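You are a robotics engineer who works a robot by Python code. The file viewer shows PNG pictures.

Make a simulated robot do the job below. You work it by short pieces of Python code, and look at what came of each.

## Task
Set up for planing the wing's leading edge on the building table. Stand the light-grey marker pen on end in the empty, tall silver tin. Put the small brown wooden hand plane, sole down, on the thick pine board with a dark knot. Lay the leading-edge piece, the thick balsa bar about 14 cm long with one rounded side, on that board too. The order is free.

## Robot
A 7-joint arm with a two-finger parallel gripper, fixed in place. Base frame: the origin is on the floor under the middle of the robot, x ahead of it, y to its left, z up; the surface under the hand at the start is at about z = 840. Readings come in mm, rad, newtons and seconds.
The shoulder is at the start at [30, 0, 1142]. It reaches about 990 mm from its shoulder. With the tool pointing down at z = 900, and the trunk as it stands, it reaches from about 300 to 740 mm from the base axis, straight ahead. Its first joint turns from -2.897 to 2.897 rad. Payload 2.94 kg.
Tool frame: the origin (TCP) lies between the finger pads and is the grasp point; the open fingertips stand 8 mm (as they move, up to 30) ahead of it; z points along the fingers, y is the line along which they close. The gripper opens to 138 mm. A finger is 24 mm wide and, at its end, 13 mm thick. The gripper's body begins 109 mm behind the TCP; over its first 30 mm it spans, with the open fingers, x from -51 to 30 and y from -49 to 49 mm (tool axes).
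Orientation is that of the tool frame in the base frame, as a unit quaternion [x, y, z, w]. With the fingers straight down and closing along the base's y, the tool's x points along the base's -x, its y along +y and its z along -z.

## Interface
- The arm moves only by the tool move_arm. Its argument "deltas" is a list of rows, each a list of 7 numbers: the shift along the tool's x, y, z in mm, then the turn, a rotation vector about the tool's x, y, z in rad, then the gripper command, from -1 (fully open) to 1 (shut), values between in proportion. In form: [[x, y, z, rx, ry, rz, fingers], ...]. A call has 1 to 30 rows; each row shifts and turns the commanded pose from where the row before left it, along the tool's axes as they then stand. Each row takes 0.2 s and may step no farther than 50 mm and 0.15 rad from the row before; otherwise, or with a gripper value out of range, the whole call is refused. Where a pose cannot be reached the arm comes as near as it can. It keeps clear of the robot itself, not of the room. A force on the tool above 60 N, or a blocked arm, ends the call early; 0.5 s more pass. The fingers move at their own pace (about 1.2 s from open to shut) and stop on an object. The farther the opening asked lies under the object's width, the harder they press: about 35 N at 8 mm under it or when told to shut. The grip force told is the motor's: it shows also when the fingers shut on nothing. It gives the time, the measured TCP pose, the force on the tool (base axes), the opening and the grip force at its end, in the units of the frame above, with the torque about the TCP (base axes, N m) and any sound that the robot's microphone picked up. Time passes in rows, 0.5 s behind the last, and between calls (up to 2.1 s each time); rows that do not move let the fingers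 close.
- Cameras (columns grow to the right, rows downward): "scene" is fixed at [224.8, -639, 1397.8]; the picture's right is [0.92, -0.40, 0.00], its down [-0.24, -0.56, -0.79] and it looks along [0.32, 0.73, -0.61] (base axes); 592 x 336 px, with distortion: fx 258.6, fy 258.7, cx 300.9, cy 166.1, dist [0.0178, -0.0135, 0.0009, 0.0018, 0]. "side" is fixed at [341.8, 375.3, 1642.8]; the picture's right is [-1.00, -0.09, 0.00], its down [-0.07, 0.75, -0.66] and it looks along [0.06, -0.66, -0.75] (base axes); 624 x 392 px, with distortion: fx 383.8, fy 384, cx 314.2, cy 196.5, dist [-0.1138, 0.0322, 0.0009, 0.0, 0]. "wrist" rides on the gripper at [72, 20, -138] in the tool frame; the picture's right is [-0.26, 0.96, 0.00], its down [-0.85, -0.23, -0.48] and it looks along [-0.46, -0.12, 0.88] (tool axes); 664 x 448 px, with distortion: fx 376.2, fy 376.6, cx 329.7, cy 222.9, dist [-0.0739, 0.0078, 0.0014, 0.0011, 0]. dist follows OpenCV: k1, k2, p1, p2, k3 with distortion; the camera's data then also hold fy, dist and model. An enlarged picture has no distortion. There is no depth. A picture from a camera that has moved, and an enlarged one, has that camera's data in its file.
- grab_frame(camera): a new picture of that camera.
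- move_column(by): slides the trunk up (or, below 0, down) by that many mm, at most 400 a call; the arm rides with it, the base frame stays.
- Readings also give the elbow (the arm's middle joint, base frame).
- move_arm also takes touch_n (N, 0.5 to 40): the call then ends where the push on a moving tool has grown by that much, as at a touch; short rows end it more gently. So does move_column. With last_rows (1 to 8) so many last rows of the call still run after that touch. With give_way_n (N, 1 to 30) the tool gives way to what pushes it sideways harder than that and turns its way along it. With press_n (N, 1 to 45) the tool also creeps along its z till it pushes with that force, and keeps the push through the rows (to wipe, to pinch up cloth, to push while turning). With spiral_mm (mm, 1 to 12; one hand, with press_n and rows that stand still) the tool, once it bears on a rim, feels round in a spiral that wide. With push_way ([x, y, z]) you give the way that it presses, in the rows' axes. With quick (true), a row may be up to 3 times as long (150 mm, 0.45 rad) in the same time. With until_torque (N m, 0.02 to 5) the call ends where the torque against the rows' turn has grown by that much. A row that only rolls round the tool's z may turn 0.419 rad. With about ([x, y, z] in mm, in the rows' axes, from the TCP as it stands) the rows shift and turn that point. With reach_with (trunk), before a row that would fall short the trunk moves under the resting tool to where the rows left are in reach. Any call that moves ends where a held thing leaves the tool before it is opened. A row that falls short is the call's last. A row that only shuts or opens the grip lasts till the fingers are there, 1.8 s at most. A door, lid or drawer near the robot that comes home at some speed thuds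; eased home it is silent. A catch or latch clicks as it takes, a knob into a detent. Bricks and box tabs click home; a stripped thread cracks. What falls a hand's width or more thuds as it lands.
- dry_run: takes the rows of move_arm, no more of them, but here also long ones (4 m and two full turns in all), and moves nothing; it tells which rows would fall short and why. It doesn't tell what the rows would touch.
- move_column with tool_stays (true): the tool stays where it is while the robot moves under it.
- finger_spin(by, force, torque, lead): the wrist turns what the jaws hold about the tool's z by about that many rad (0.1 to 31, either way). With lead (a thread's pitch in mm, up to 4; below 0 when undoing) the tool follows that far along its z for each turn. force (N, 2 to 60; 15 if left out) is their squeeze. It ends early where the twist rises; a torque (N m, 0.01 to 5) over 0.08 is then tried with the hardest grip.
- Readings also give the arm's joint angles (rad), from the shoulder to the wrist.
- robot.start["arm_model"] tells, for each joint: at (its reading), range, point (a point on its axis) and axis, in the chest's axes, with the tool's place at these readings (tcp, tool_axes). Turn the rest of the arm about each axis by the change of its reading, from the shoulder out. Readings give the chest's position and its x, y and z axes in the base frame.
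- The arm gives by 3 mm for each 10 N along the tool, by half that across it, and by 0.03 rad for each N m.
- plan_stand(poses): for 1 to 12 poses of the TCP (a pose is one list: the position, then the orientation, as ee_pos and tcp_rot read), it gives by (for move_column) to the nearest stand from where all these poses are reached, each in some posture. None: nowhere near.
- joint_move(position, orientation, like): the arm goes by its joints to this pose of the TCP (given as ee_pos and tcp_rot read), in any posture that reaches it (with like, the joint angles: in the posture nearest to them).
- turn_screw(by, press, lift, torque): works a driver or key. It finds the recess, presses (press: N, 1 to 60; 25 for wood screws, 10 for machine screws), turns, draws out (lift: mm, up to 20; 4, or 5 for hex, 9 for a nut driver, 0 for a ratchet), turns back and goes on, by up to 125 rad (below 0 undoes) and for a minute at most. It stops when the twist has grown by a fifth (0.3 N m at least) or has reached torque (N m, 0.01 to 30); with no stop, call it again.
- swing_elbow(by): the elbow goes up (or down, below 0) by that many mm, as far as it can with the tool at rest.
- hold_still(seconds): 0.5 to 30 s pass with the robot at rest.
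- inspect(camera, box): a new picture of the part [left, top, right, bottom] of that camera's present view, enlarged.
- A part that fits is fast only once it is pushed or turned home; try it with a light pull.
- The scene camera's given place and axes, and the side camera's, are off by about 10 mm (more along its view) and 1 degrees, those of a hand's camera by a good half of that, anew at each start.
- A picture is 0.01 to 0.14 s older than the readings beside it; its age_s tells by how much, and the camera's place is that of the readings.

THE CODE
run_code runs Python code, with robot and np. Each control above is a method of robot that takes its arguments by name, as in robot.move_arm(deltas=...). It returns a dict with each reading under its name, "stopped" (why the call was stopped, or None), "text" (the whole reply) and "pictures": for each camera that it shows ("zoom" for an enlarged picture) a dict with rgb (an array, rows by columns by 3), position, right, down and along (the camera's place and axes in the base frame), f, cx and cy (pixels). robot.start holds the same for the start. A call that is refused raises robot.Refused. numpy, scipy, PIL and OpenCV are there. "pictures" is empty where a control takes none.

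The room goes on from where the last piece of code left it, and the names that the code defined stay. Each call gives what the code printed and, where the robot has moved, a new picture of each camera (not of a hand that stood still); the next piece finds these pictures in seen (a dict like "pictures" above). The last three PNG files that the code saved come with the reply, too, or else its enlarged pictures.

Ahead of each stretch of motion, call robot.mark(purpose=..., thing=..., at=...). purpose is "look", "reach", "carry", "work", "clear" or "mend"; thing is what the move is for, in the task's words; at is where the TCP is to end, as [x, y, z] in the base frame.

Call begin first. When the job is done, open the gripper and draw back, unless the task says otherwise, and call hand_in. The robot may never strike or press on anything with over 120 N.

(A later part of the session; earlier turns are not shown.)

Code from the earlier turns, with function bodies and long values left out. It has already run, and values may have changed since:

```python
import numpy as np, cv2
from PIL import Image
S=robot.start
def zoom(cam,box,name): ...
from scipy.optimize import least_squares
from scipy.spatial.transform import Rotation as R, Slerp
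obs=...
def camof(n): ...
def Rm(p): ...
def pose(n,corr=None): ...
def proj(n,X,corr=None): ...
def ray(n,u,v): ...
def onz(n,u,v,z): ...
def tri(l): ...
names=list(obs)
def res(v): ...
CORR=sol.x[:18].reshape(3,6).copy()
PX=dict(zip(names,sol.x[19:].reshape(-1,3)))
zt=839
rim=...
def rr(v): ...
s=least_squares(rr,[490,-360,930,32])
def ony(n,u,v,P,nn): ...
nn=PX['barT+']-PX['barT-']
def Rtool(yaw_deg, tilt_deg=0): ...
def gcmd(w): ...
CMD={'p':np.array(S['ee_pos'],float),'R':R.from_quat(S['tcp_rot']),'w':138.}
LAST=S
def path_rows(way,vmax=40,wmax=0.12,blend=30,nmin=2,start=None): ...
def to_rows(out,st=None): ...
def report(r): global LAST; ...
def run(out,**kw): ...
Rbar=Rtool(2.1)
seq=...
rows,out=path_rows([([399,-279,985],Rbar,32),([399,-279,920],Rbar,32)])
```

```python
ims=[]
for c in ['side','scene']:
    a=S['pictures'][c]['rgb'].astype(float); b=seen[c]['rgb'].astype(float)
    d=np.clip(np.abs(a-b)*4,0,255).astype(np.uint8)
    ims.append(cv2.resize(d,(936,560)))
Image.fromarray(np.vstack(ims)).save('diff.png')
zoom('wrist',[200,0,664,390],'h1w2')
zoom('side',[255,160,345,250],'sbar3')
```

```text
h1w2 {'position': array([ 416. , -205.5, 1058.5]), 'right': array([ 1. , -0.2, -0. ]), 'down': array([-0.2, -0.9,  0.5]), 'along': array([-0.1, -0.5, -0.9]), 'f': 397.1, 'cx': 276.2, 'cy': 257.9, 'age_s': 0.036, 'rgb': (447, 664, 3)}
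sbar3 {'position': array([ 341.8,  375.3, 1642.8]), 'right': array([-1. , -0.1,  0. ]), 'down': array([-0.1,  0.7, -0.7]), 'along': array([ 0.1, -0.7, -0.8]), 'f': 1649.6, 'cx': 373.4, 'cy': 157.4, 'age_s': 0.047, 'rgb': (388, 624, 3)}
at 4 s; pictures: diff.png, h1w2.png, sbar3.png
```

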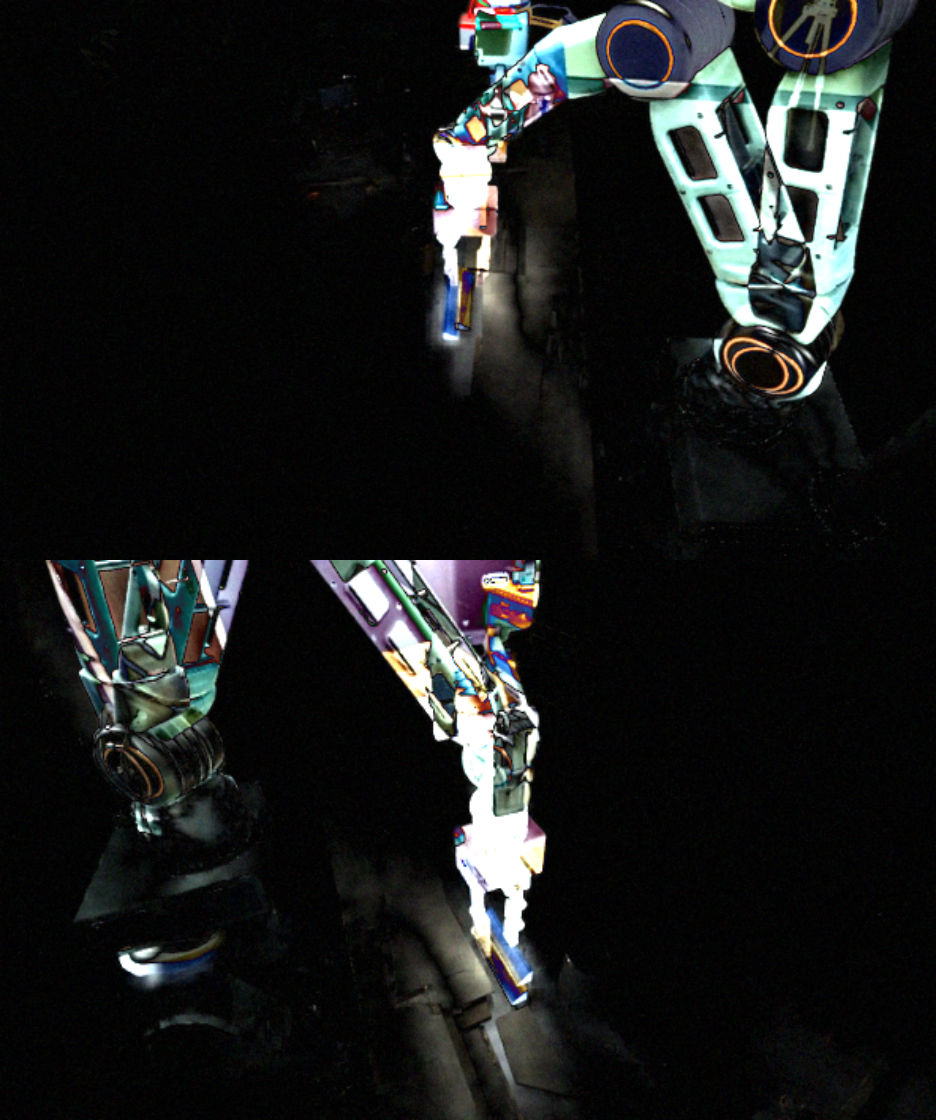

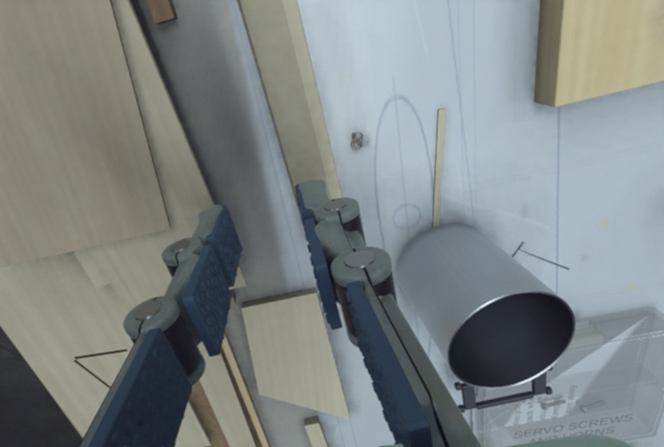

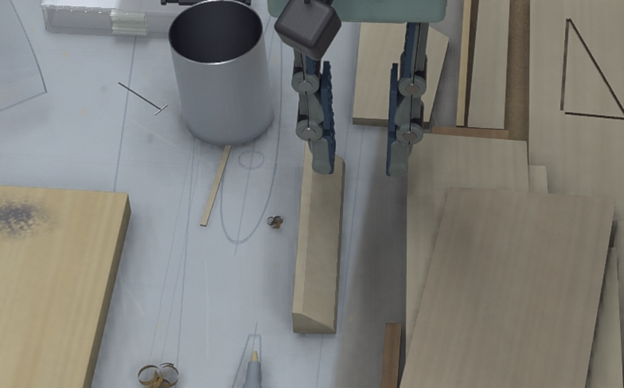

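```python
def camof(n): return {'w':0,'h':0,'s':1,'c':2}[n[0]]
obs['A'].append(('h1w2',554,107)); obs['Ab'].append(('h1w2',535,101)); obs['st3'].append(('h1w2',442,109))
obs['sheet'].append(('h1w',242,297)); obs['quad2'].append(('h1w',364,308)); obs['quad1'].append(('h1w2',348,417))
obs['top']=[('h1w',108,198),('wbar',258,13),('sbar',449,230),('cbar',67,185)]
obs['pin']=[('h1w2',569,268),('sbar',119,126),('cbar',537,215)]
T1=(np.array(LAST['ee_pos']),R.from_quat(LAST['tcp_rot']))
# finger features: (index of tool point, sign x, sign y, picture, u, v)
fo=[(0,1,1,'h1w',396,157),(0,1,-1,'h1w',126,226),(1,1,1,'h1w',438,250),(1,1,-1,'h1w',70,338),
(0,1,1,'s_h1',243,160),(0,1,-1,'s_h1',366,164),(1,1,1,'s_h1',238,103),(1,1,-1,'s_h1',368,107),
(0,-1,-1,'c_h1',248,171),(1,-1,-1,'c_h1',245,125),(1,-1,1,'c_h1',341,88),(0,-1,1,'c_h1',343,133),
(2,1,-1,'h1w',206,156),(2,-1,-1,'h1w',236,232),(2,1,1,'h1w',328,123),(2,1,-1,'s_h1',337,210),(2,1,1,'s_h1',272,208)]
extra=[]
def bundle():
    global CORR,PX,names,zt
    names=list(obs); X0=np.array([tri(obs[k]) for k in names])
    def res(v):
        c=v[:18].reshape(3,6); zt=v[18]; F=v[19:28].reshape(3,3); X=v[28:].reshape(-1,3); r=[]
        for k,x in zip(names,X):
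            for n,u,w in obs[k]: r+=list((proj(n,x,c)-[u,w])/1.2)
        for i,sx,sy,n,u,w in fo: r+=list((proj(n,T1[0]+T1[1].apply(F[i]*[sx,sy,1]),c)-[u,w])/1.5)
        for i,s in enumerate([0.55,1,1]):
            r+=list(c[i,:3]/(np.array([6,6,10])*s))+list(c[i,3:]/(0.011*s))
        for k,h in [('Ab',0),('Db',0),('st1',2),('st2',2),('st3',1.5),('pin',0.5)]:
            r.append((X[names.index(k),2]-zt-h)/0.8)
        r.append((zt-ZT[0])/ZT[1])
        for k in 'BCD': r.append((X[names.index(k),2]-X[names.index('A'),2])/0.5)
        return np.array(r)
    sol=least_squares(res,np.r_[CORR.ravel(),840,12,26,-5,12,26,-45,11,16,28,X0.ravel()],x_scale='jac')
    CORR=sol.x[:18].reshape(3,6).copy(); zt=sol.x[18]
    sd=np.sqrt(np.diag(np.linalg.inv(sol.jac.T@sol.jac)))
    print('cost',sol.cost,'\n',CORR[:,:3],'\n',np.degrees(CORR[:,3:]),'table',zt,sd[18],'\nfinger',sol.x[19:28].reshape(3,3),sd[19:28])
    PX=dict(zip(names,sol.x[28:].reshape(-1,3)))
    for i,k in enumerate(names): print(k,PX[k],sd[28+3*i:31+3*i],np.array([np.linalg.norm(proj(n,PX[k])-[u,w]) for n,u,w in obs[k]]))
ZT=(840,3)
bundle()
print('bar top',onz('sbar3',293,312,zt+22),onz('c_h1',370,239,zt+22),onz('h1w2',297,2,zt+22),onz('h1w2',340,195,zt+22))
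print('bar bottom',onz('sbar3',293,332,zt),onz('sbar3',335,334,zt),onz('c_h1',368,258,zt),onz('c_h1',334,273,zt))
print('bar shoulder',onz('h1w2',238,2,zt+7),onz('h1w2',292,180,zt+7))
```

```text
cost 37.37273235488999 
 [[ 5.8  4.8 -0.5]
 [ 1.8  1.2 -5.7]
 [ 2.5  0.2 16.5]] 
 [[-0.4 -0.3  0.6]
 [ 0.1  0.5  0.4]
 [-0.4 -1.6  0.5]] table 838.6917793166058 2.4020659876000185 
finger [[ 13.2  29.7  -7.9]
 [ 12.5  30.8 -46.8]
 [ 11.6  16.2  28.6]] [0.6 0.3 2.4 0.6 0.3 2.4 0.3 0.2 2.4]
pentip [ 451.9 -166.   845.3] [0.5 0.5 2.5] [0.3 0.6 1.2]
A [ 544.8 -270.2  856.7] [0.7 0.6 2.5] [0.5 0.5 1.3 0.6]
B [ 674.2 -270.2  856.5] [1.1 1.  2.5] [0.7 0.4 1.1]
C [674.5 -71.3 856.7] [1.3 1.2 2.5] [0.8 1.  0.8]
D [544.1 -71.5 856.6] [1.  1.  2.5] [0.3 0.4]
Ab [ 545.6 -270.   838.8] [0.8 0.6 2.5] [0.3 0.3 0.3]
Db [545.7 -71.7 839. ] [1.  1.  2.5] [0.6 0.7]
st1 [ 478.7 -128.2  840.5] [0.6 0.6 2.4] [0.4 0.5 0.4]
st2 [ 507.4 -122.   840.6] [0.8 0.8 2.5] [0.2 0.2]
st3 [ 497.8 -262.5  840. ] [0.6 0.5 2.5] [0.3 0.2 0.5 0.5]
st4 [476.8 111.6 844. ] [1.3 1.3 2.7] [0.3 0.3 0.9]
barT- [ 417.4 -343.1  861. ] [0.4 0.4 2.4] [0.4 0.6 0.4]
barT+ [ 413.  -207.9  860.9] [0.4 0.4 2.4] [0.5 0.3 0.7]
plF- [443.8  10.8 863. ] [0.9 0.9 2.5] [1.2 2.5 1.9]
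plF+ [462.8  18.2 862.1] [1.  0.9 2.5] [1.8 1.9 1.7]
plR- [417.8  80.5 861.8] [1.1 1.1 2.5] [0.3 0.5]
plR+ [431.6  86.2 862.1] [1.1 1.1 2.6] [0.6 0.9]
sheet [ 373.5 -328.4  865.2] [0.3 0.4 2.4] [0.7 1.1 0.4 1.1]
quad1 [ 414.4 -480.   844.8] [0.8 1.1 2.8] [0.9 0.4 1.8]
quad2 [ 411.5 -355.5  846.8] [0.3 0.4 2.4] [1.2 0.5 0.8 0.7]
top [ 344.2 -282.5  868.2] [0.3 0.4 2.4] [0.9 0.2 1.4 0.8]
pin [ 573.4 -381.4  839.1] [0.9 0.9 2.5] [0.4 0.4 0.4]
bar top [ 431.4 -185.4  860.7] [ 438.1 -320.5  860.7] [ 432.6 -198.8  860.7] [ 436.2 -288.4  860.7]
bar bottom [ 432.4 -186.6  838.7] [ 407.2 -187.2  838.7] [ 438.8 -319.3  838.7] [ 414.6 -320.2  838.7]
bar shoulder [ 407.3 -191.4  845.7] [ 412.7 -279.1  845.7]
at 4 s; pictures: none, as the robot has not moved
```

```python
Rbar=Rtool(2.7)
robot.mark(purpose='reach',thing='leading-edge piece (thick balsa bar)',at=[422.7,-253,869])
rows,out=path_rows([([422.3,-253,905],Rbar,32),([422.3,-253,879],Rbar,32)],vmax=14,blend=8)
r=run(out)
zoom('wrist',[220,60,480,300],'h2w')
zoom('side',[278,195,328,245],'s_h2')
zoom('scene',[295,205,345,262],'c_h2')
```

```text
time: 5.6
ee_pos: [422.5, -251.7, 879.7]
tcp_rot: [0.691, 0.722, 0.002, -0.001]
contact_force: [0.1, 0.6, 0.1]
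moment: [0.01, 0.0, 0.0]
width: 31.6
gripper_force: 0.1
joint angles: [0.449, 0.616, -0.154, 1.908, 0.155, 0.63, 0.829]
elbow: [239.3, -108.5, 1418.6]
joints allow a turn about the tool's z of: [2.967, -4.887]
trunk travel left (down, up): [-362.0, 92.0]
chest position: [1.2, -0.3, 1142.2]
chest axes: [[1.0, 0.0, -0.0001], [0.0, 1.0, 0.0001], [0.0001, -0.0001, 1.0]]
  err pos [0.2 1.3 0.7] rot deg [0.25, -0.08, -0.19]
h2w {'position': array([ 437.2, -179.4, 1018.8]), 'right': array([ 1. , -0.2, -0. ]), 'down': array([-0.2, -0.9,  0.5]), 'along': array([-0.1, -0.5, -0.9]), 'f': 685.5, 'cx': 293.7, 'cy': 304.8, 'age_s': 0.048, 'rgb': (447, 664, 3)}
s_h2 {'position': array([ 341.8,  375.3, 1642.8]), 'right': array([-1. , -0.1,  0. ]), 'down': array([-0.1,  0.7, -0.7]), 'along': array([ 0.1, -0.7, -0.8]), 'f': 2977.0, 'cx': 399.1, 'cy': 11.6, 'age_s': 0.026, 'rgb': (388, 624, 3)}
c_h2 {'position': array([ 224.8, -639. , 1397.8]), 'right': array([ 0.9, -0.4,  0. ]), 'down': array([-0.2, -0.6, -0.8]), 'along': array([ 0.3,  0.7, -0.6]), 'f': 1524.7, 'cx': 183.7, 'cy': -228.9, 'age_s': 0.029, 'rgb': (335, 592, 3)}
at 6 s; pictures: scene, wrist, side, h2w.png, s_h2.png, c_h2.png
```

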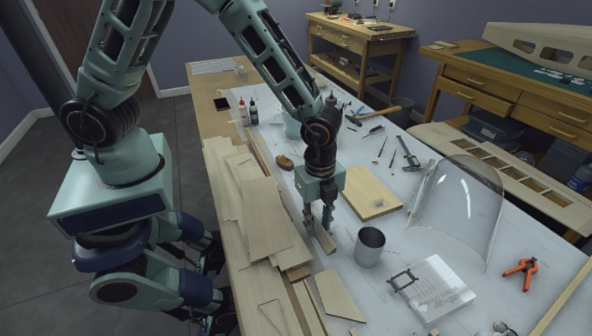

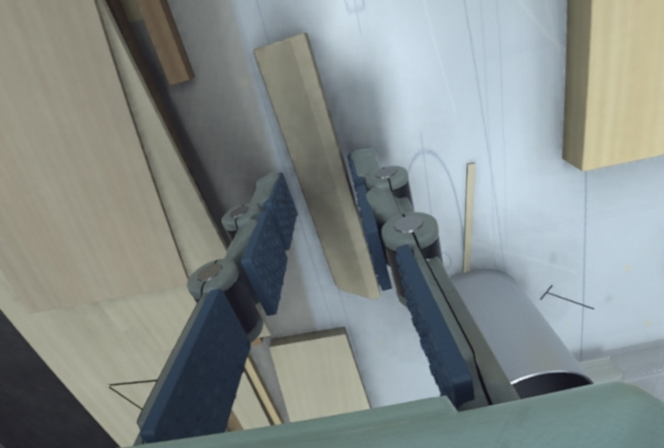

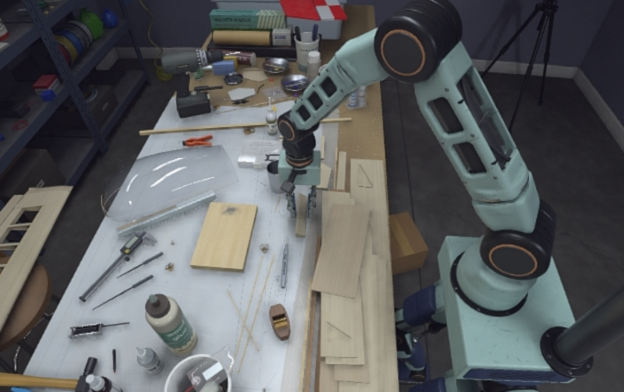

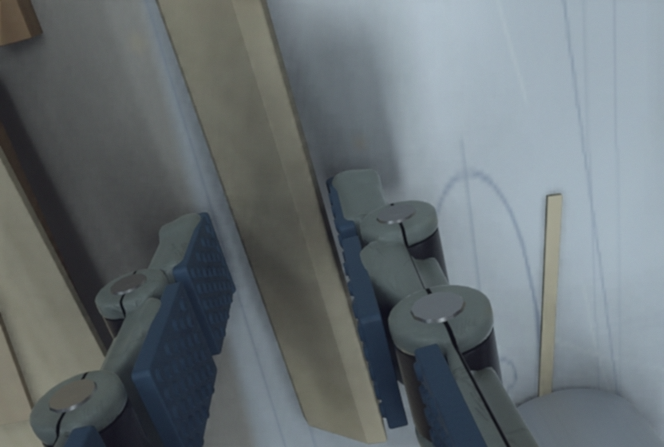

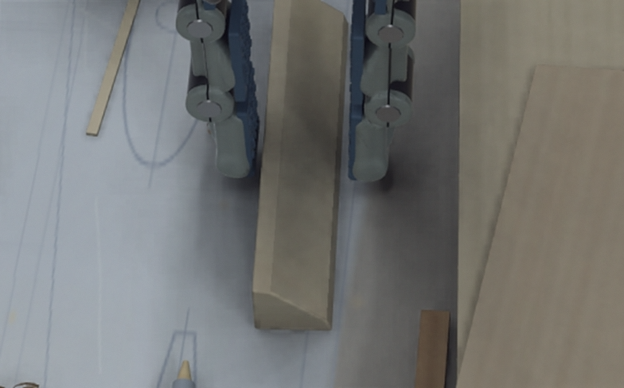

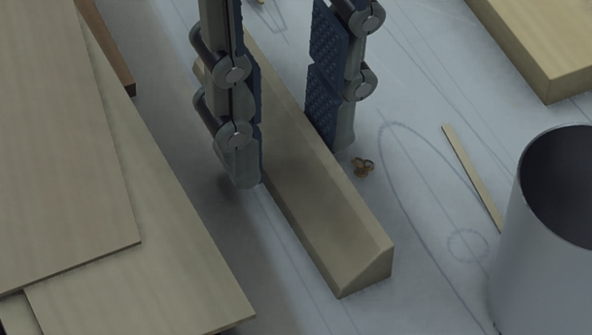

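```python
rows,out=path_rows([([422.3,-253,868.6],Rbar,32)],vmax=3.5)
r=run(out,touch_n=3)
if not r['stopped']:
    r=run([(CMD['p'],CMD['R'],20.5)]*2)
zoom('wrist',[220,60,480,300],'h3w')
zoom('side',[278,195,328,245],'s_h3')
zoom('scene',[295,215,345,262],'c_h3')
```

```text
time: 6.9
ee_pos: [423.1, -252.1, 869.6]
tcp_rot: [0.691, 0.722, 0.002, -0.001]
contact_force: [0.0, 0.4, 0.5]
moment: [0.01, 0.01, 0.01]
width: 31.6
gripper_force: 0.0
joint angles: [0.452, 0.641, -0.148, 1.906, 0.161, 0.607, 0.824]
elbow: [246.3, -108.2, 1407.3]
joints allow a turn about the tool's z of: [2.967, -4.887]
trunk travel left (down, up): [-362.0, 92.0]
chest position: [1.1, -0.2, 1142.3]
chest axes: [[1.0, 0.0, 0.0], [0.0, 1.0, 0.0], [0.0, 0.0, 1.0]]
  err pos [0.8 0.9 1. ] rot deg [0.25, -0.08, -0.19]
time: 7.7
ee_pos: [422.8, -252.1, 869.3]
tcp_rot: [0.692, 0.722, 0.001, -0.001]
contact_force: [0.7, -0.9, 0.3]
mean force: [-0.59, 0.24, 1.53]
moment: [-0.01, -0.01, 0.02]
width: 25.2
gripper_force: 16.6
joint angles: [0.45, 0.641, -0.15, 1.906, 0.161, 0.607, 0.826]
elbow: [246.3, -108.2, 1407.3]
joints allow a turn about the tool's z of: [2.967, -4.887]
trunk travel left (down, up): [-362.0, 92.0]
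chest position: [1.1, -0.2, 1142.2]
chest axes: [[1.0, 0.0, 0.0001], [0.0, 1.0, 0.0], [-0.0001, 0.0, 1.0]]
  err pos [0.5 0.9 0.7] rot deg [0.16, 0.0, -0.27]
h3w {'position': array([ 438.1, -178.2, 1007.5]), 'right': array([ 1. , -0.2,  0. ]), 'down': array([-0.2, -0.9,  0.5]), 'along': array([-0.1, -0.5, -0.9]), 'f': 685.5, 'cx': 293.7, 'cy': 304.8, 'age_s': 0.018, 'rgb': (447, 664, 3)}
s_h3 {'position': array([ 341.8,  375.3, 1642.8]), 'right': array([-1. , -0.1,  0. ]), 'down': array([-0.1,  0.7, -0.7]), 'along': array([ 0.1, -0.7, -0.8]), 'f': 2977.0, 'cx': 399.1, 'cy': 11.6, 'age_s': 0.029, 'rgb': (388, 624, 3)}
c_h3 {'position': array([ 224.8, -639. , 1397.8]), 'right': array([ 0.9, -0.4,  0. ]), 'down': array([-0.2, -0.6, -0.8]), 'along': array([ 0.3,  0.7, -0.6]), 'f': 1849.9, 'cx': 159.8, 'cy': -349.1, 'age_s': 0.032, 'rgb': (335, 592, 3)}
at 8 s; pictures: scene, wrist, side, h3w.png, s_h3.png, c_h3.png
```

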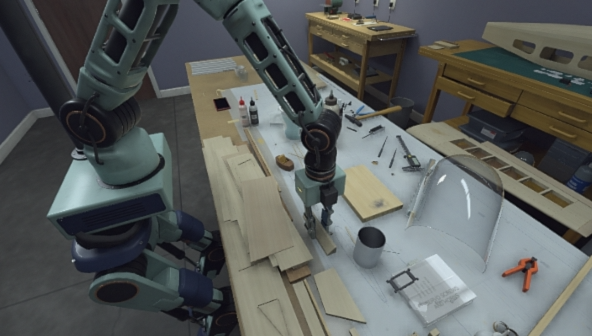

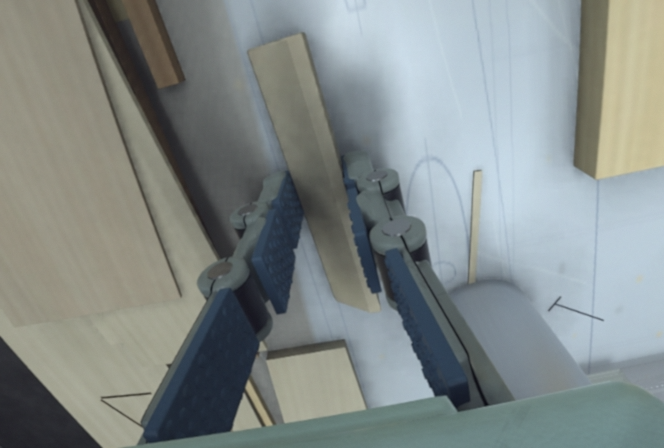

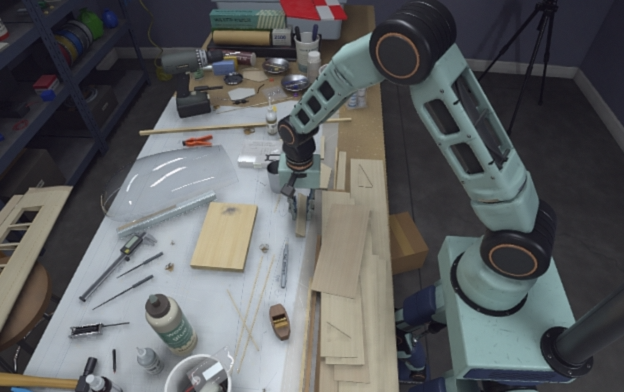

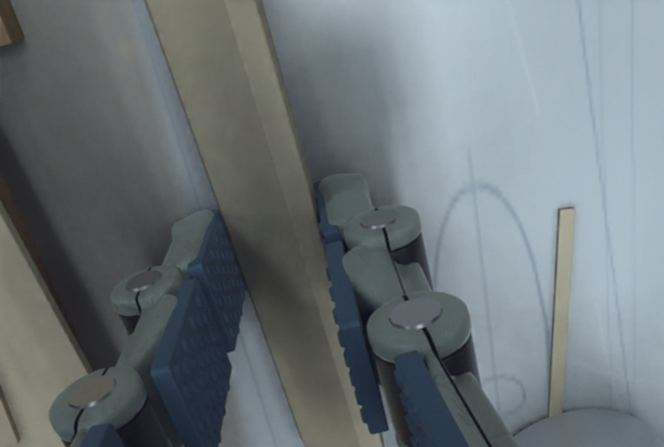

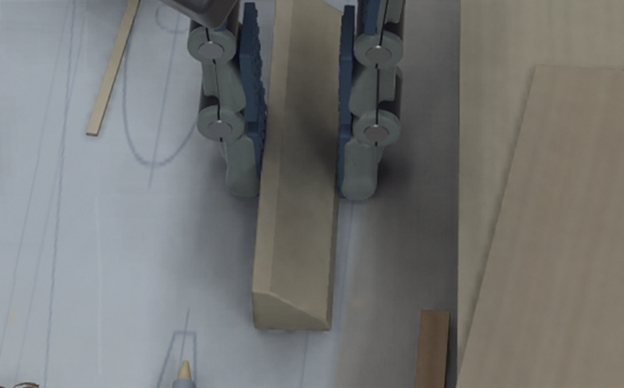

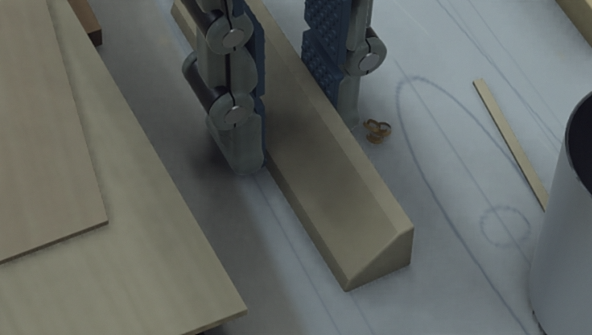

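```python
robot.mark(purpose='carry',thing='leading-edge piece (thick balsa bar)',at=[638,-183,887])
R0=Rtool(0.2)
rows,out=path_rows([([424,-250,930],Rbar,20.5),([638,-183,935],R0,20.5),([638,-183,897],R0,20.5)],vmax=28,blend=22)
r=run(out)
zoom('side',[175,180,295,280],'s_h4')
zoom('scene',[315,145,415,230],'c_h4')
```

```text
time: 11.0
ee_pos: [637.6, -181.8, 898.4]
tcp_rot: [0.706, 0.709, 0.002, 0.0]
contact_force: [-0.4, 0.0, 0.6]
moment: [0.0, -0.01, -0.02]
width: 25.2
gripper_force: 17.1
joint angles: [0.216, 0.974, -0.145, 1.133, 0.141, 1.042, 1.196]
elbow: [337.5, -73.6, 1314.3]
joints allow a turn about the tool's z of: [2.094, -4.712]
trunk travel left (down, up): [-362.0, 92.0]
chest position: [-0.9, 0.3, 1142.0]
chest axes: [[1.0, 0.0, 0.0], [0.0, 1.0, 0.0], [0.0, 0.0, 1.0]]
  err pos [-0.4  1.2  1.4] rot deg [0.16, -0.16, 0.04]
s_h4 {'position': array([ 341.8,  375.3, 1642.8]), 'right': array([-1. , -0.1,  0. ]), 'down': array([-0.1,  0.7, -0.7]), 'along': array([ 0.1, -0.7, -0.8]), 'f': 1463.8, 'cx': 619.2, 'cy': 64.0, 'age_s': 0.05, 'rgb': (388, 624, 3)}
c_h4 {'position': array([ 224.8, -639. , 1397.8]), 'right': array([ 0.9, -0.4,  0. ]), 'down': array([-0.2, -0.6, -0.8]), 'along': array([ 0.3,  0.7, -0.6]), 'f': 1019.0, 'cx': 44.5, 'cy': 83.2, 'age_s': 0.019, 'rgb': (335, 592, 3)}
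at 11 s; pictures: scene, wrist, side, s_h4.png, c_h4.png
```

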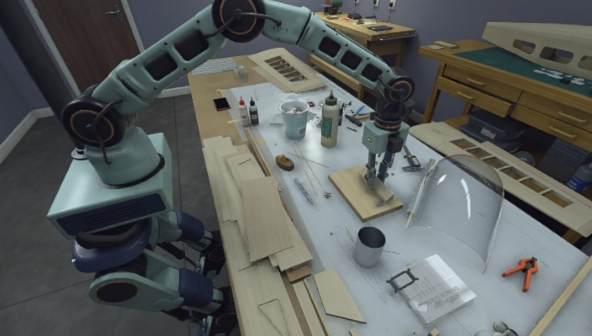

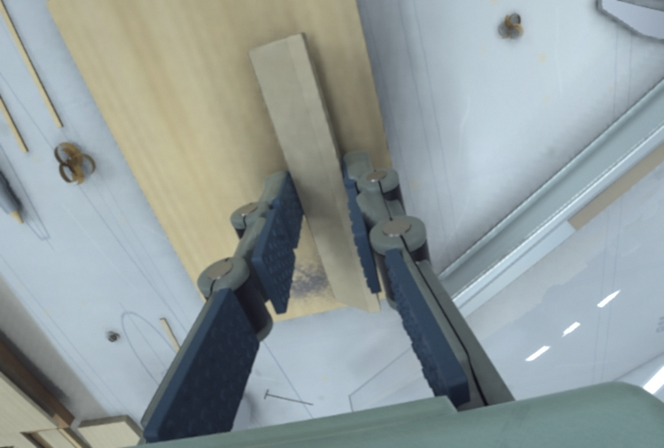

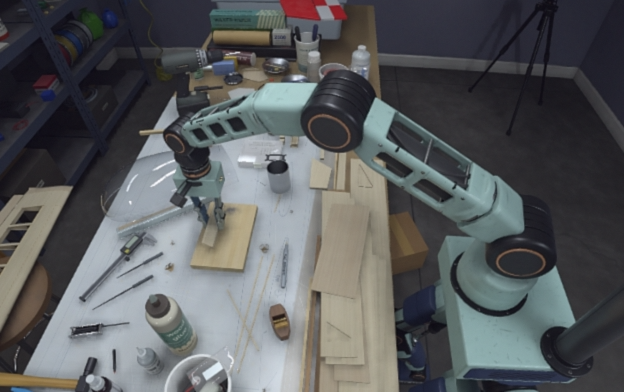

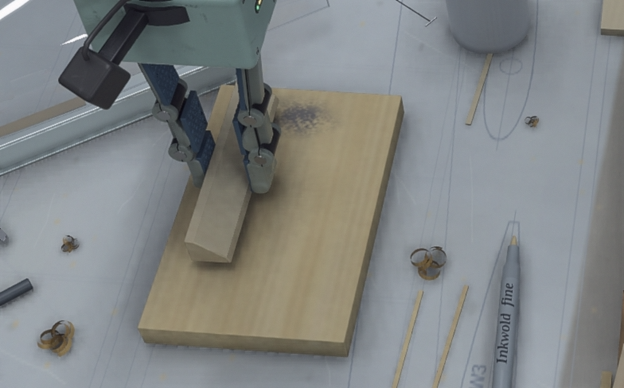

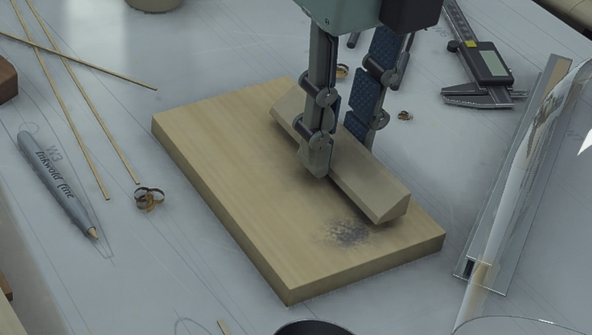

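```python
out=[(np.array([638,-183,z],float),R0,20.5) for z in [894,891,888.8,887.3,886.3,885.5,884.8]]
r=run(out,touch_n=2.5)
print('plane',[onz('splane',*uv,zt+23.5) for uv in [(358,121),(376,183),(261,218),(245,155)]])
```

```text
time: 12.8
ee_pos: [638.8, -183.0, 888.8]
tcp_rot: [0.705, 0.71, 0.001, 0.0]
contact_force: [-1.0, -1.2, 1.2]
moment: [0.04, -0.01, -0.03]
width: 25.2
gripper_force: 16.7
joint angles: [0.216, 0.988, -0.145, 1.134, 0.143, 1.026, 1.194]
elbow: [340.3, -71.7, 1313.6]
joints allow a turn about the tool's z of: [2.094, -4.712]
trunk travel left (down, up): [-362.0, 91.0]
chest position: [-1.0, 0.3, 1141.9]
chest axes: [[1.0, 0.0, 0.0001], [0.0, 1.0, 0.0], [-0.0001, 0.0, 1.0]]
stopped in row 7: the force on the tool changed by as much as was asked; the commanded pose now lies on the row's line, as far along as the tool got
  err pos [0.8 0.  4. ] rot deg [0.08, -0.08, 0.2]
plane [array([427.3,  30.1, 862.2]), array([419. ,  49.9, 862.2]), array([453.2,  63.9, 862.2]), array([461.3,  44.2, 862.2])]
at 13 s; pictures: scene, wrist, side
```

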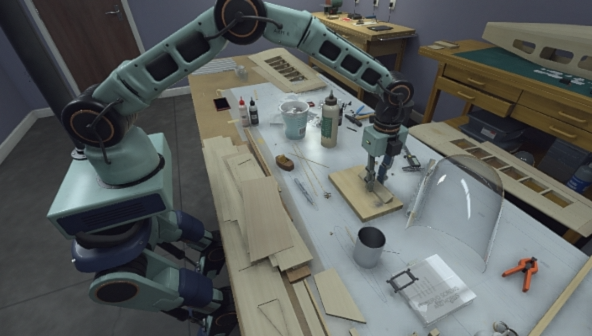

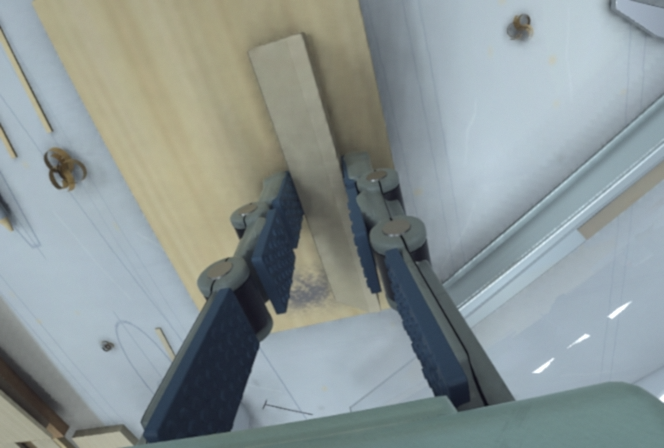

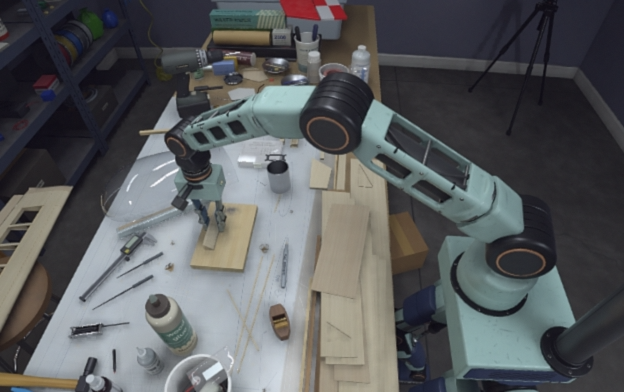

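```python
CMD.update(p=np.array([638,-183,888.5]),R=R0)
robot.mark(purpose='clear',thing='leading-edge piece (thick balsa bar)',at=[638,-183,925])
out=[(CMD['p'],R0,40)]+[(np.array([638,-183,z],float),R0,40) for z in [895,910,925]]
r=run(out)
Rpl=Rtool(22.7)
robot.mark(purpose='reach',thing='small brown wooden hand plane',at=[440,47,873])
rows,out=path_rows([([622,-165,948],Rtool(2),44),([440,47,950],Rpl,52),([440,47,918],Rpl,52)],vmax=36,blend=20)
r=run(out)
zoom('wrist',[200,30,460,270],'h5w')
zoom('side',[175,180,295,280],'s_h5')
zoom('scene',[255,125,325,195],'c_h5')
```

```text
time: 14.4
ee_pos: [639.6, -181.6, 925.5]
tcp_rot: [0.705, 0.71, 0.001, 0.0]
contact_force: [0.2, -0.7, 0.1]
moment: [-0.02, 0.01, 0.05]
width: 40.4
gripper_force: 0.0
joint angles: [0.213, 0.937, -0.152, 1.117, 0.14, 1.094, 1.197]
elbow: [332.4, -71.7, 1327.7]
joints allow a turn about the tool's z of: [2.094, -4.712]
trunk travel left (down, up): [-362.0, 91.0]
chest position: [-0.9, 0.3, 1141.9]
chest axes: [[1.0, 0.0, 0.0], [0.0, 1.0, 0.0], [0.0, 0.0, 1.0]]
  err pos [1.6 1.4 0.5] rot deg [0.08, -0.08, 0.2]
time: 17.2
ee_pos: [440.4, 49.8, 917.1]
tcp_rot: [0.555, 0.832, -0.002, 0.0]
contact_force: [0.4, -0.2, 0.4]
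moment: [0.03, 0.04, 0.02]
width: 51.6
gripper_force: 0.2
joint angles: [-0.171, 0.436, -0.061, 2.084, 0.038, 0.625, 1.26]
elbow: [212.7, 29.3, 1454.9]
joints allow a turn about the tool's z of: [2.618, -5.236]
trunk travel left (down, up): [-362.0, 91.0]
chest position: [-0.8, 0.3, 1142.0]
chest axes: [[1.0, 0.0, -0.0002], [0.0, 1.0, 0.0], [0.0002, 0.0, 1.0]]
  err pos [ 0.4  2.8 -0.9] rot deg [-0.19, 0.13, -0.11]
h5w {'position': array([ 430.2,  124.3, 1055. ]), 'right': array([ 1. ,  0.1, -0. ]), 'down': array([ 0.1, -0.9,  0.5]), 'along': array([ 0.1, -0.5, -0.9]), 'f': 681.9, 'cx': 331.8, 'cy': 360.7, 'age_s': 0.047, 'rgb': (447, 664, 3)}
s_h5 {'position': array([ 341.8,  375.3, 1642.8]), 'right': array([-1. , -0.1,  0. ]), 'down': array([-0.1,  0.7, -0.7]), 'along': array([ 0.1, -0.7, -0.8]), 'f': 1463.8, 'cx': 619.2, 'cy': 64.0, 'age_s': 0.025, 'rgb': (388, 624, 3)}
c_h5 {'position': array([ 224.8, -639. , 1397.8]), 'right': array([ 0.9, -0.4,  0. ]), 'down': array([-0.2, -0.6, -0.8]), 'along': array([ 0.3,  0.7, -0.6]), 'f': 1237.7, 'cx': 348.3, 'cy': 196.5, 'age_s': 0.027, 'rgb': (335, 592, 3)}
at 17 s; pictures: scene, wrist, side, h5w.png, s_h5.png, c_h5.png
```

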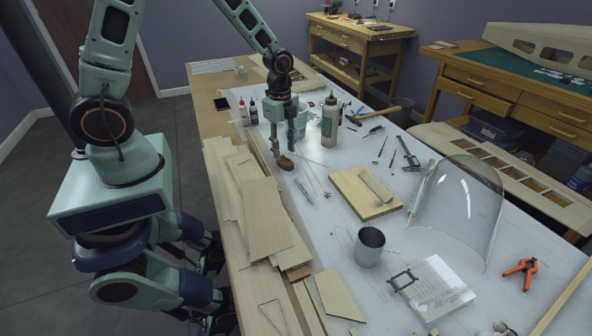

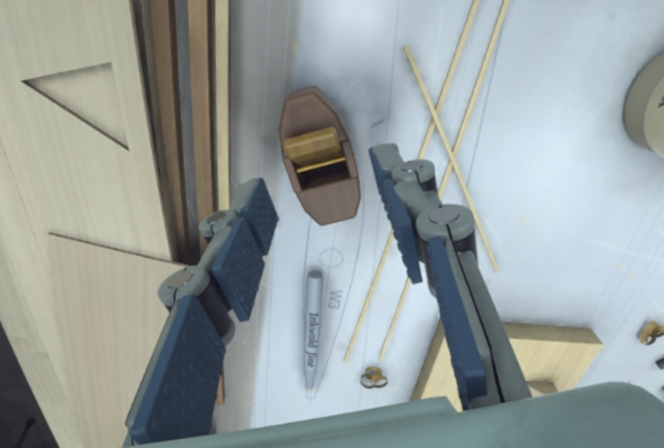

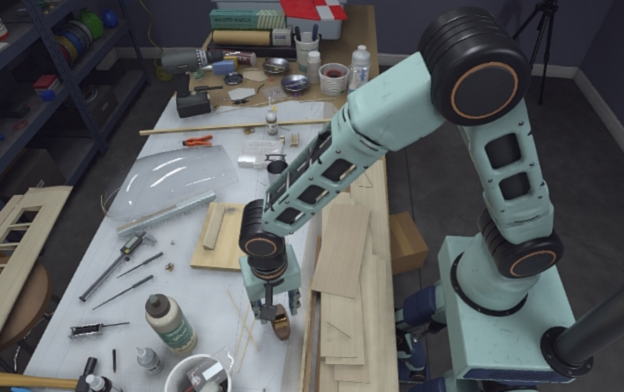

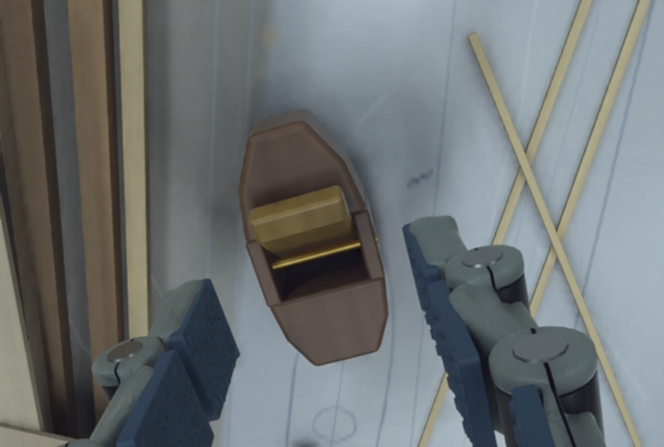

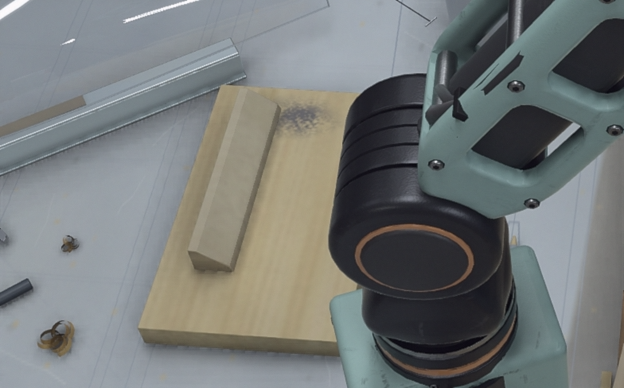

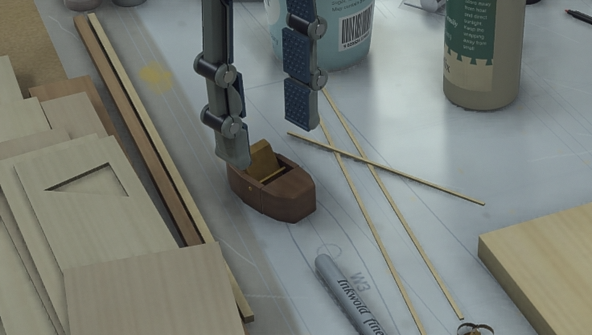

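```python
c=np.array([onz('h5w',*uv,zt+23.5) for uv in [(270,305),(248,243),(366,210),(383,277)]]); print(c,c.mean(0))
print([onz('h5w',*uv,zt+23.5) for uv in [(317,365),(378,349),(252,137),(301,121)]], onz('h5w',473,35,844))
p=zoom('wrist',[270,240,400,405],'h5pen')
```

```text
[[427.   31.  862.2]
 [418.9  50.5 862.2]
 [452.5  64.7 862.2]
 [460.7  44.6 862.2]] [439.8  47.7 862.2]
[array([444. ,  11.4, 862.2]), array([463. ,  19.7, 862.2]), array([418.2,  81.3, 862.2]), array([431.3,  87.2, 862.2])] [476.9 113.1 844. ]
h5pen {'position': array([ 430.2,  124.3, 1055. ]), 'right': array([ 1. ,  0.1, -0. ]), 'down': array([ 0.1, -0.9,  0.5]), 'along': array([ 0.1, -0.5, -0.9]), 'f': 1000.2, 'cx': 317.9, 'cy': -45.4, 'age_s': 0.047, 'rgb': (447, 664, 3)}
at 17 s; pictures: h5pen.png
```

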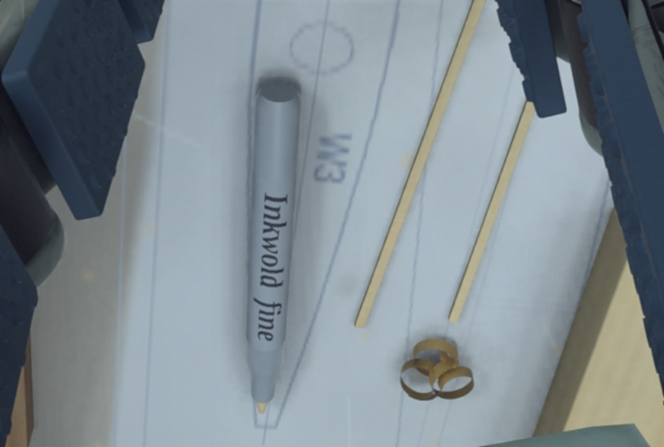

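```python
print('pen',onz('h5pen',279,91,zt+6.5),onz('h5pen',262,412,zt+6.5),onz('h5pen',256,140,zt+6.5),onz('h5pen',298,142,zt+6.5), onz('h5pen',359,326,840.5))
rows,out=path_rows([([439.6,46,873],Rpl,52)],vmax=14)
out+= [(out[-1][0],Rpl,30.5)]*2
r=run(out)
```

```text
pen [444.5 -37.7 845.2] [ 452.  -166.8  845.2] [439.9 -54.8 845.2] [451.3 -54.  845.2] [ 478.6 -128.4  840.5]
time: 19.5
ee_pos: [441.5, 46.1, 872.7]
tcp_rot: [0.555, 0.832, -0.002, 0.0]
contact_force: [-0.5, 0.0, 0.9]
mean force: [0.09, -0.25, -0.39]
moment: [0.01, 0.0, 0.0]
width: 37.9
gripper_force: 27.0
joint angles: [-0.161, 0.541, -0.056, 2.093, 0.052, 0.513, 1.244]
elbow: [242.8, 32.8, 1432.3]
joints allow a turn about the tool's z of: [2.618, -5.236]
trunk travel left (down, up): [-362.0, 91.0]
chest position: [-0.9, 0.3, 1142.0]
chest axes: [[1.0, 0.0, 0.0], [0.0, 1.0, 0.0], [0.0, 0.0, 1.0]]
  err pos [ 1.9  0.1 -0.3] rot deg [-0.19, 0.13, -0.11]
at 20 s; pictures: scene, wrist, side
```

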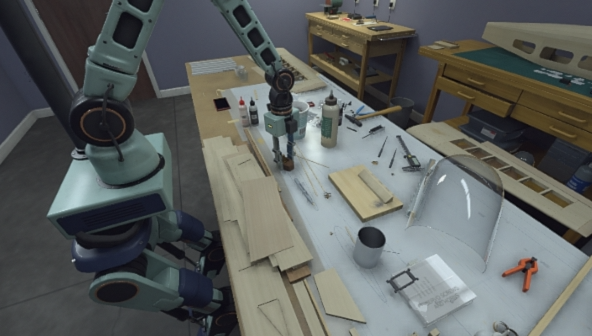

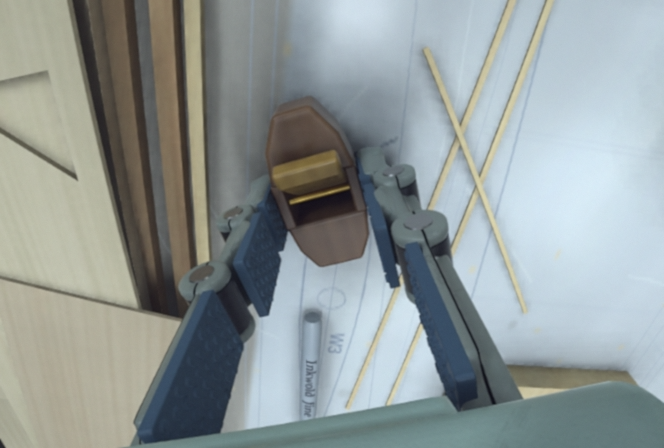

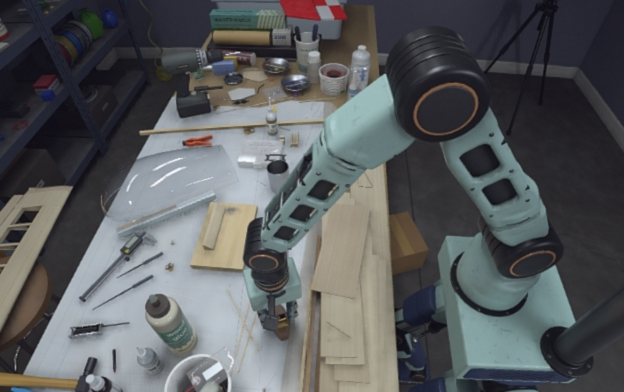

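```python
print('bar now',onz('s_h5',233,271,zt+18),onz('s_h5',194,270,zt+18))
robot.mark(purpose='carry',thing='small brown wooden hand plane',at=[580,-145,891])
rows,out=path_rows([([441,44,930],Rpl,30.5),([579,-145,935],R0,30.5),([579,-145,900],R0,30.5)],vmax=30,blend=22)
r=run(out)
zoom('side',[175,180,295,280],'s_h6')
zoom('scene',[315,145,415,230],'c_h6')
```

```text
bar now [ 626.2 -117.3  856.7] [ 651.2 -116.   856.7]
time: 22.5
ee_pos: [581.7, -144.6, 899.3]
tcp_rot: [0.705, 0.709, 0.001, 0.001]
contact_force: [0.1, -0.3, -0.4]
moment: [-0.02, 0.0, 0.04]
width: 37.9
gripper_force: 27.1
joint angles: [0.154, 0.794, -0.154, 1.487, 0.147, 0.869, 1.208]
elbow: [307.7, -46.9, 1371.1]
joints allow a turn about the tool's z of: [2.269, -4.887]
trunk travel left (down, up): [-362.0, 91.0]
chest position: [-0.8, 0.3, 1141.9]
chest axes: [[1.0, 0.0, -0.0001], [0.0, 1.0, 0.0], [0.0001, 0.0, 1.0]]
  err pos [ 2.7  0.4 -0.7] rot deg [0.0, -0.16, 0.12]
s_h6 {'position': array([ 341.8,  375.3, 1642.8]), 'right': array([-1. , -0.1,  0. ]), 'down': array([-0.1,  0.7, -0.7]), 'along': array([ 0.1, -0.7, -0.8]), 'f': 1463.8, 'cx': 619.2, 'cy': 64.0, 'age_s': 0.048, 'rgb': (388, 624, 3)}
c_h6 {'position': array([ 224.8, -639. , 1397.8]), 'right': array([ 0.9, -0.4,  0. ]), 'down': array([-0.2, -0.6, -0.8]), 'along': array([ 0.3,  0.7, -0.6]), 'f': 1019.0, 'cx': 44.5, 'cy': 83.2, 'age_s': 0.018, 'rgb': (335, 592, 3)}
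at 23 s; pictures: scene, wrist, side, s_h6.png, c_h6.png
```

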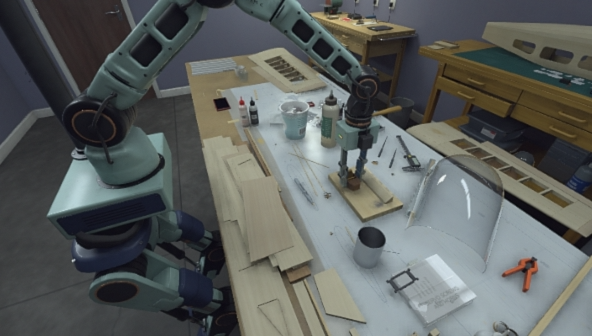

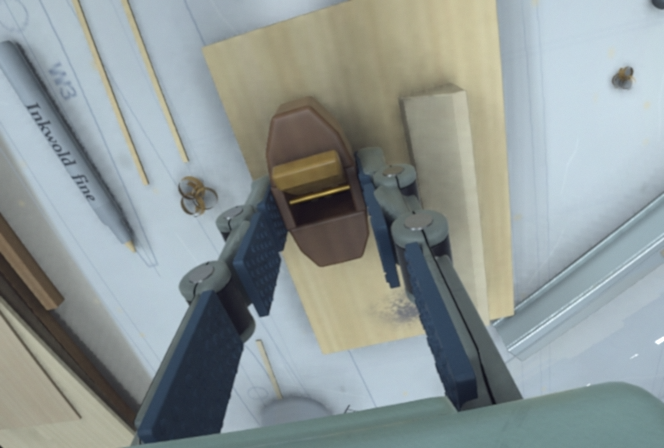

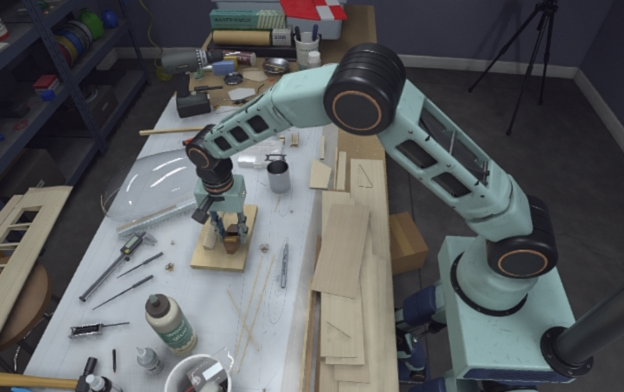

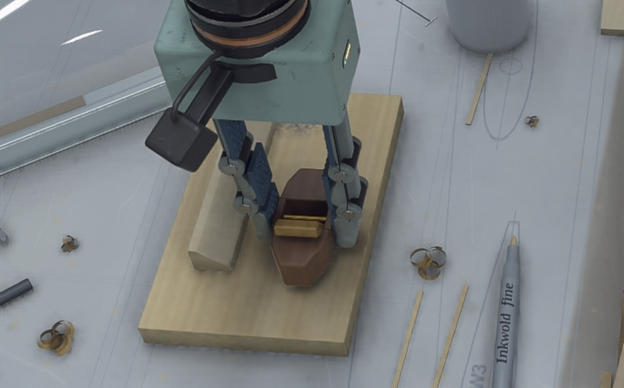

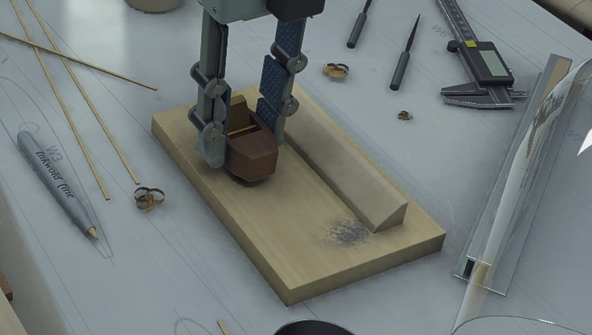

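```python
out=[(np.array([578.5,-145,z],float),R0,30.5) for z in [897,894.8,893.2,892,891,890.2,889.4,888.6]]
r=run(out,touch_n=3)
```

```text
time: 24.5
ee_pos: [579.1, -142.6, 891.3]
tcp_rot: [0.705, 0.709, 0.001, 0.001]
contact_force: [-0.7, -0.1, 0.5]
moment: [-0.01, 0.03, 0.02]
width: 37.9
gripper_force: 27.0
joint angles: [0.152, 0.805, -0.154, 1.494, 0.148, 0.852, 1.208]
elbow: [309.8, -47.6, 1369.8]
joints allow a turn about the tool's z of: [2.269, -4.887]
trunk travel left (down, up): [-362.0, 91.0]
chest position: [-0.9, 0.3, 1141.8]
chest axes: [[1.0, 0.0, 0.0], [0.0, 1.0, 0.0], [0.0, 0.0, 1.0]]
stopped in row 7: the force on the tool changed by as much as was asked; the commanded pose now lies on the row's line, as far along as the tool got
  err pos [0.6 2.4 2.7] rot deg [0.0, -0.16, 0.12]
at 24 s; pictures: scene, wrist, side
```

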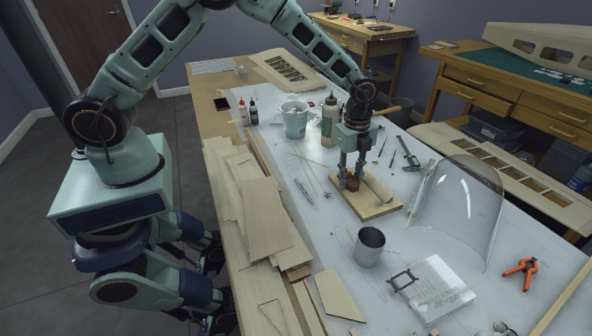

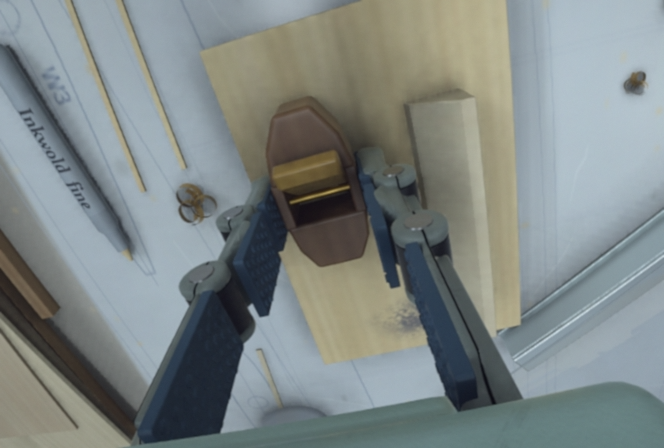

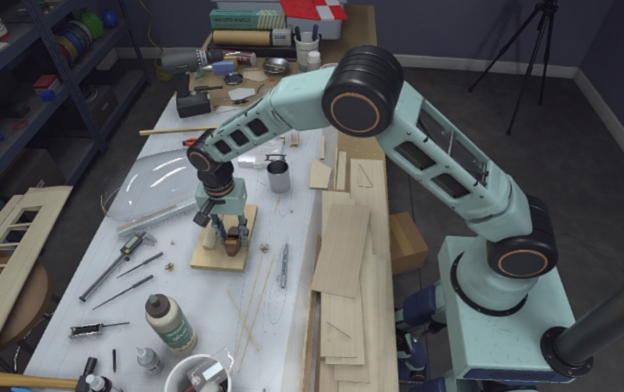

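```python
CMD.update(p=np.array([579.3,-143.8,891.2]),R=R0)
robot.mark(purpose='clear',thing='small brown wooden hand plane',at=[579,-144,935])
out=[(CMD['p'],R0,48)]+[(np.array([579.3,-143.8,z],float),R0,48) for z in [898,915,935]]
r=run(out)
Rpen=Rtool(3.3,45)
robot.mark(purpose='reach',thing='light-grey marker pen',at=[451,-146,869])
rows,out=path_rows([([560,-144,952],Rtool(0.5,5),46),([450.8,-146,935],Rpen,25),([450.8,-146,893],Rpen,25)],vmax=28,blend=16)
d=robot.dry_run(deltas=rows)['text']; print(d)
if 'every row' in d:
    r=run(out)
    zoom('wrist',[220,40,440,280],'h7w')
    zoom('side',[255,225,320,297],'s_h7')
    zoom('scene',[280,165,340,220],'c_h7')
```

```text
time: 26.0
ee_pos: [579.6, -142.9, 935.4]
tcp_rot: [0.707, 0.707, 0.001, 0.001]
contact_force: [0.2, -0.3, -0.3]
moment: [0.01, 0.03, -0.01]
width: 48.2
gripper_force: 0.1
joint angles: [0.141, 0.731, -0.169, 1.48, 0.141, 0.937, 1.222]
elbow: [291.7, -42.6, 1387.0]
joints allow a turn about the tool's z of: [2.269, -4.887]
trunk travel left (down, up): [-362.0, 91.0]
chest position: [-0.7, 0.2, 1141.8]
chest axes: [[1.0, 0.0, -0.0002], [0.0, 1.0, 0.0001], [0.0002, -0.0001, 1.0]]
  err pos [0.3 0.9 0.4] rot deg [0.0, -0.16, -0.2]
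every row is in reach
time: 28.6
ee_pos: [452.1, -146.3, 892.5]
tcp_rot: [0.634, 0.672, 0.263, -0.28]
contact_force: [-0.1, -0.4, 0.4]
moment: [0.02, 0.0, 0.04]
width: 25.8
gripper_force: 0.1
joint angles: [0.716, 0.911, 0.075, 1.557, 0.531, 1.288, 0.545]
elbow: [260.6, -197.7, 1334.8]
joints allow a turn about the tool's z of: [2.793, -4.712]
trunk travel left (down, up): [-362.0, 91.0]
chest position: [-0.9, 0.3, 1141.8]
chest axes: [[1.0, 0.0, 0.0], [0.0, 1.0, 0.0], [0.0, 0.0, 1.0]]
  err pos [ 1.3 -0.3 -0.5] rot deg [0.15, 0.1, 0.07]
h7w {'position': array([ 473.2, -192. , 1041.2]), 'right': array([ 1. , -0.1, -0.2]), 'down': array([-0.2, -0.9, -0.3]), 'along': array([-0.1,  0.3, -0.9]), 'f': 685.5, 'cx': 331.7, 'cy': 342.1, 'age_s': 0.029, 'rgb': (447, 664, 3)}
s_h7 {'position': array([ 341.8,  375.3, 1642.8]), 'right': array([-1. , -0.1,  0. ]), 'down': array([-0.1,  0.7, -0.7]), 'along': array([ 0.1, -0.7, -0.8]), 'f': 2043.9, 'cx': 455.4, 'cy': -151.6, 'age_s': 0.04, 'rgb': (388, 624, 3)}
c_h7 {'position': array([ 224.8, -639. , 1397.8]), 'right': array([ 0.9, -0.4,  0. ]), 'down': array([-0.2, -0.6, -0.8]), 'along': array([ 0.3,  0.7, -0.6]), 'f': 1576.0, 'cx': 240.5, 'cy': 6.6, 'age_s': 0.042, 'rgb': (335, 592, 3)}
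at 29 s; pictures: scene, wrist, side, h7w.png, s_h7.png, c_h7.png
```

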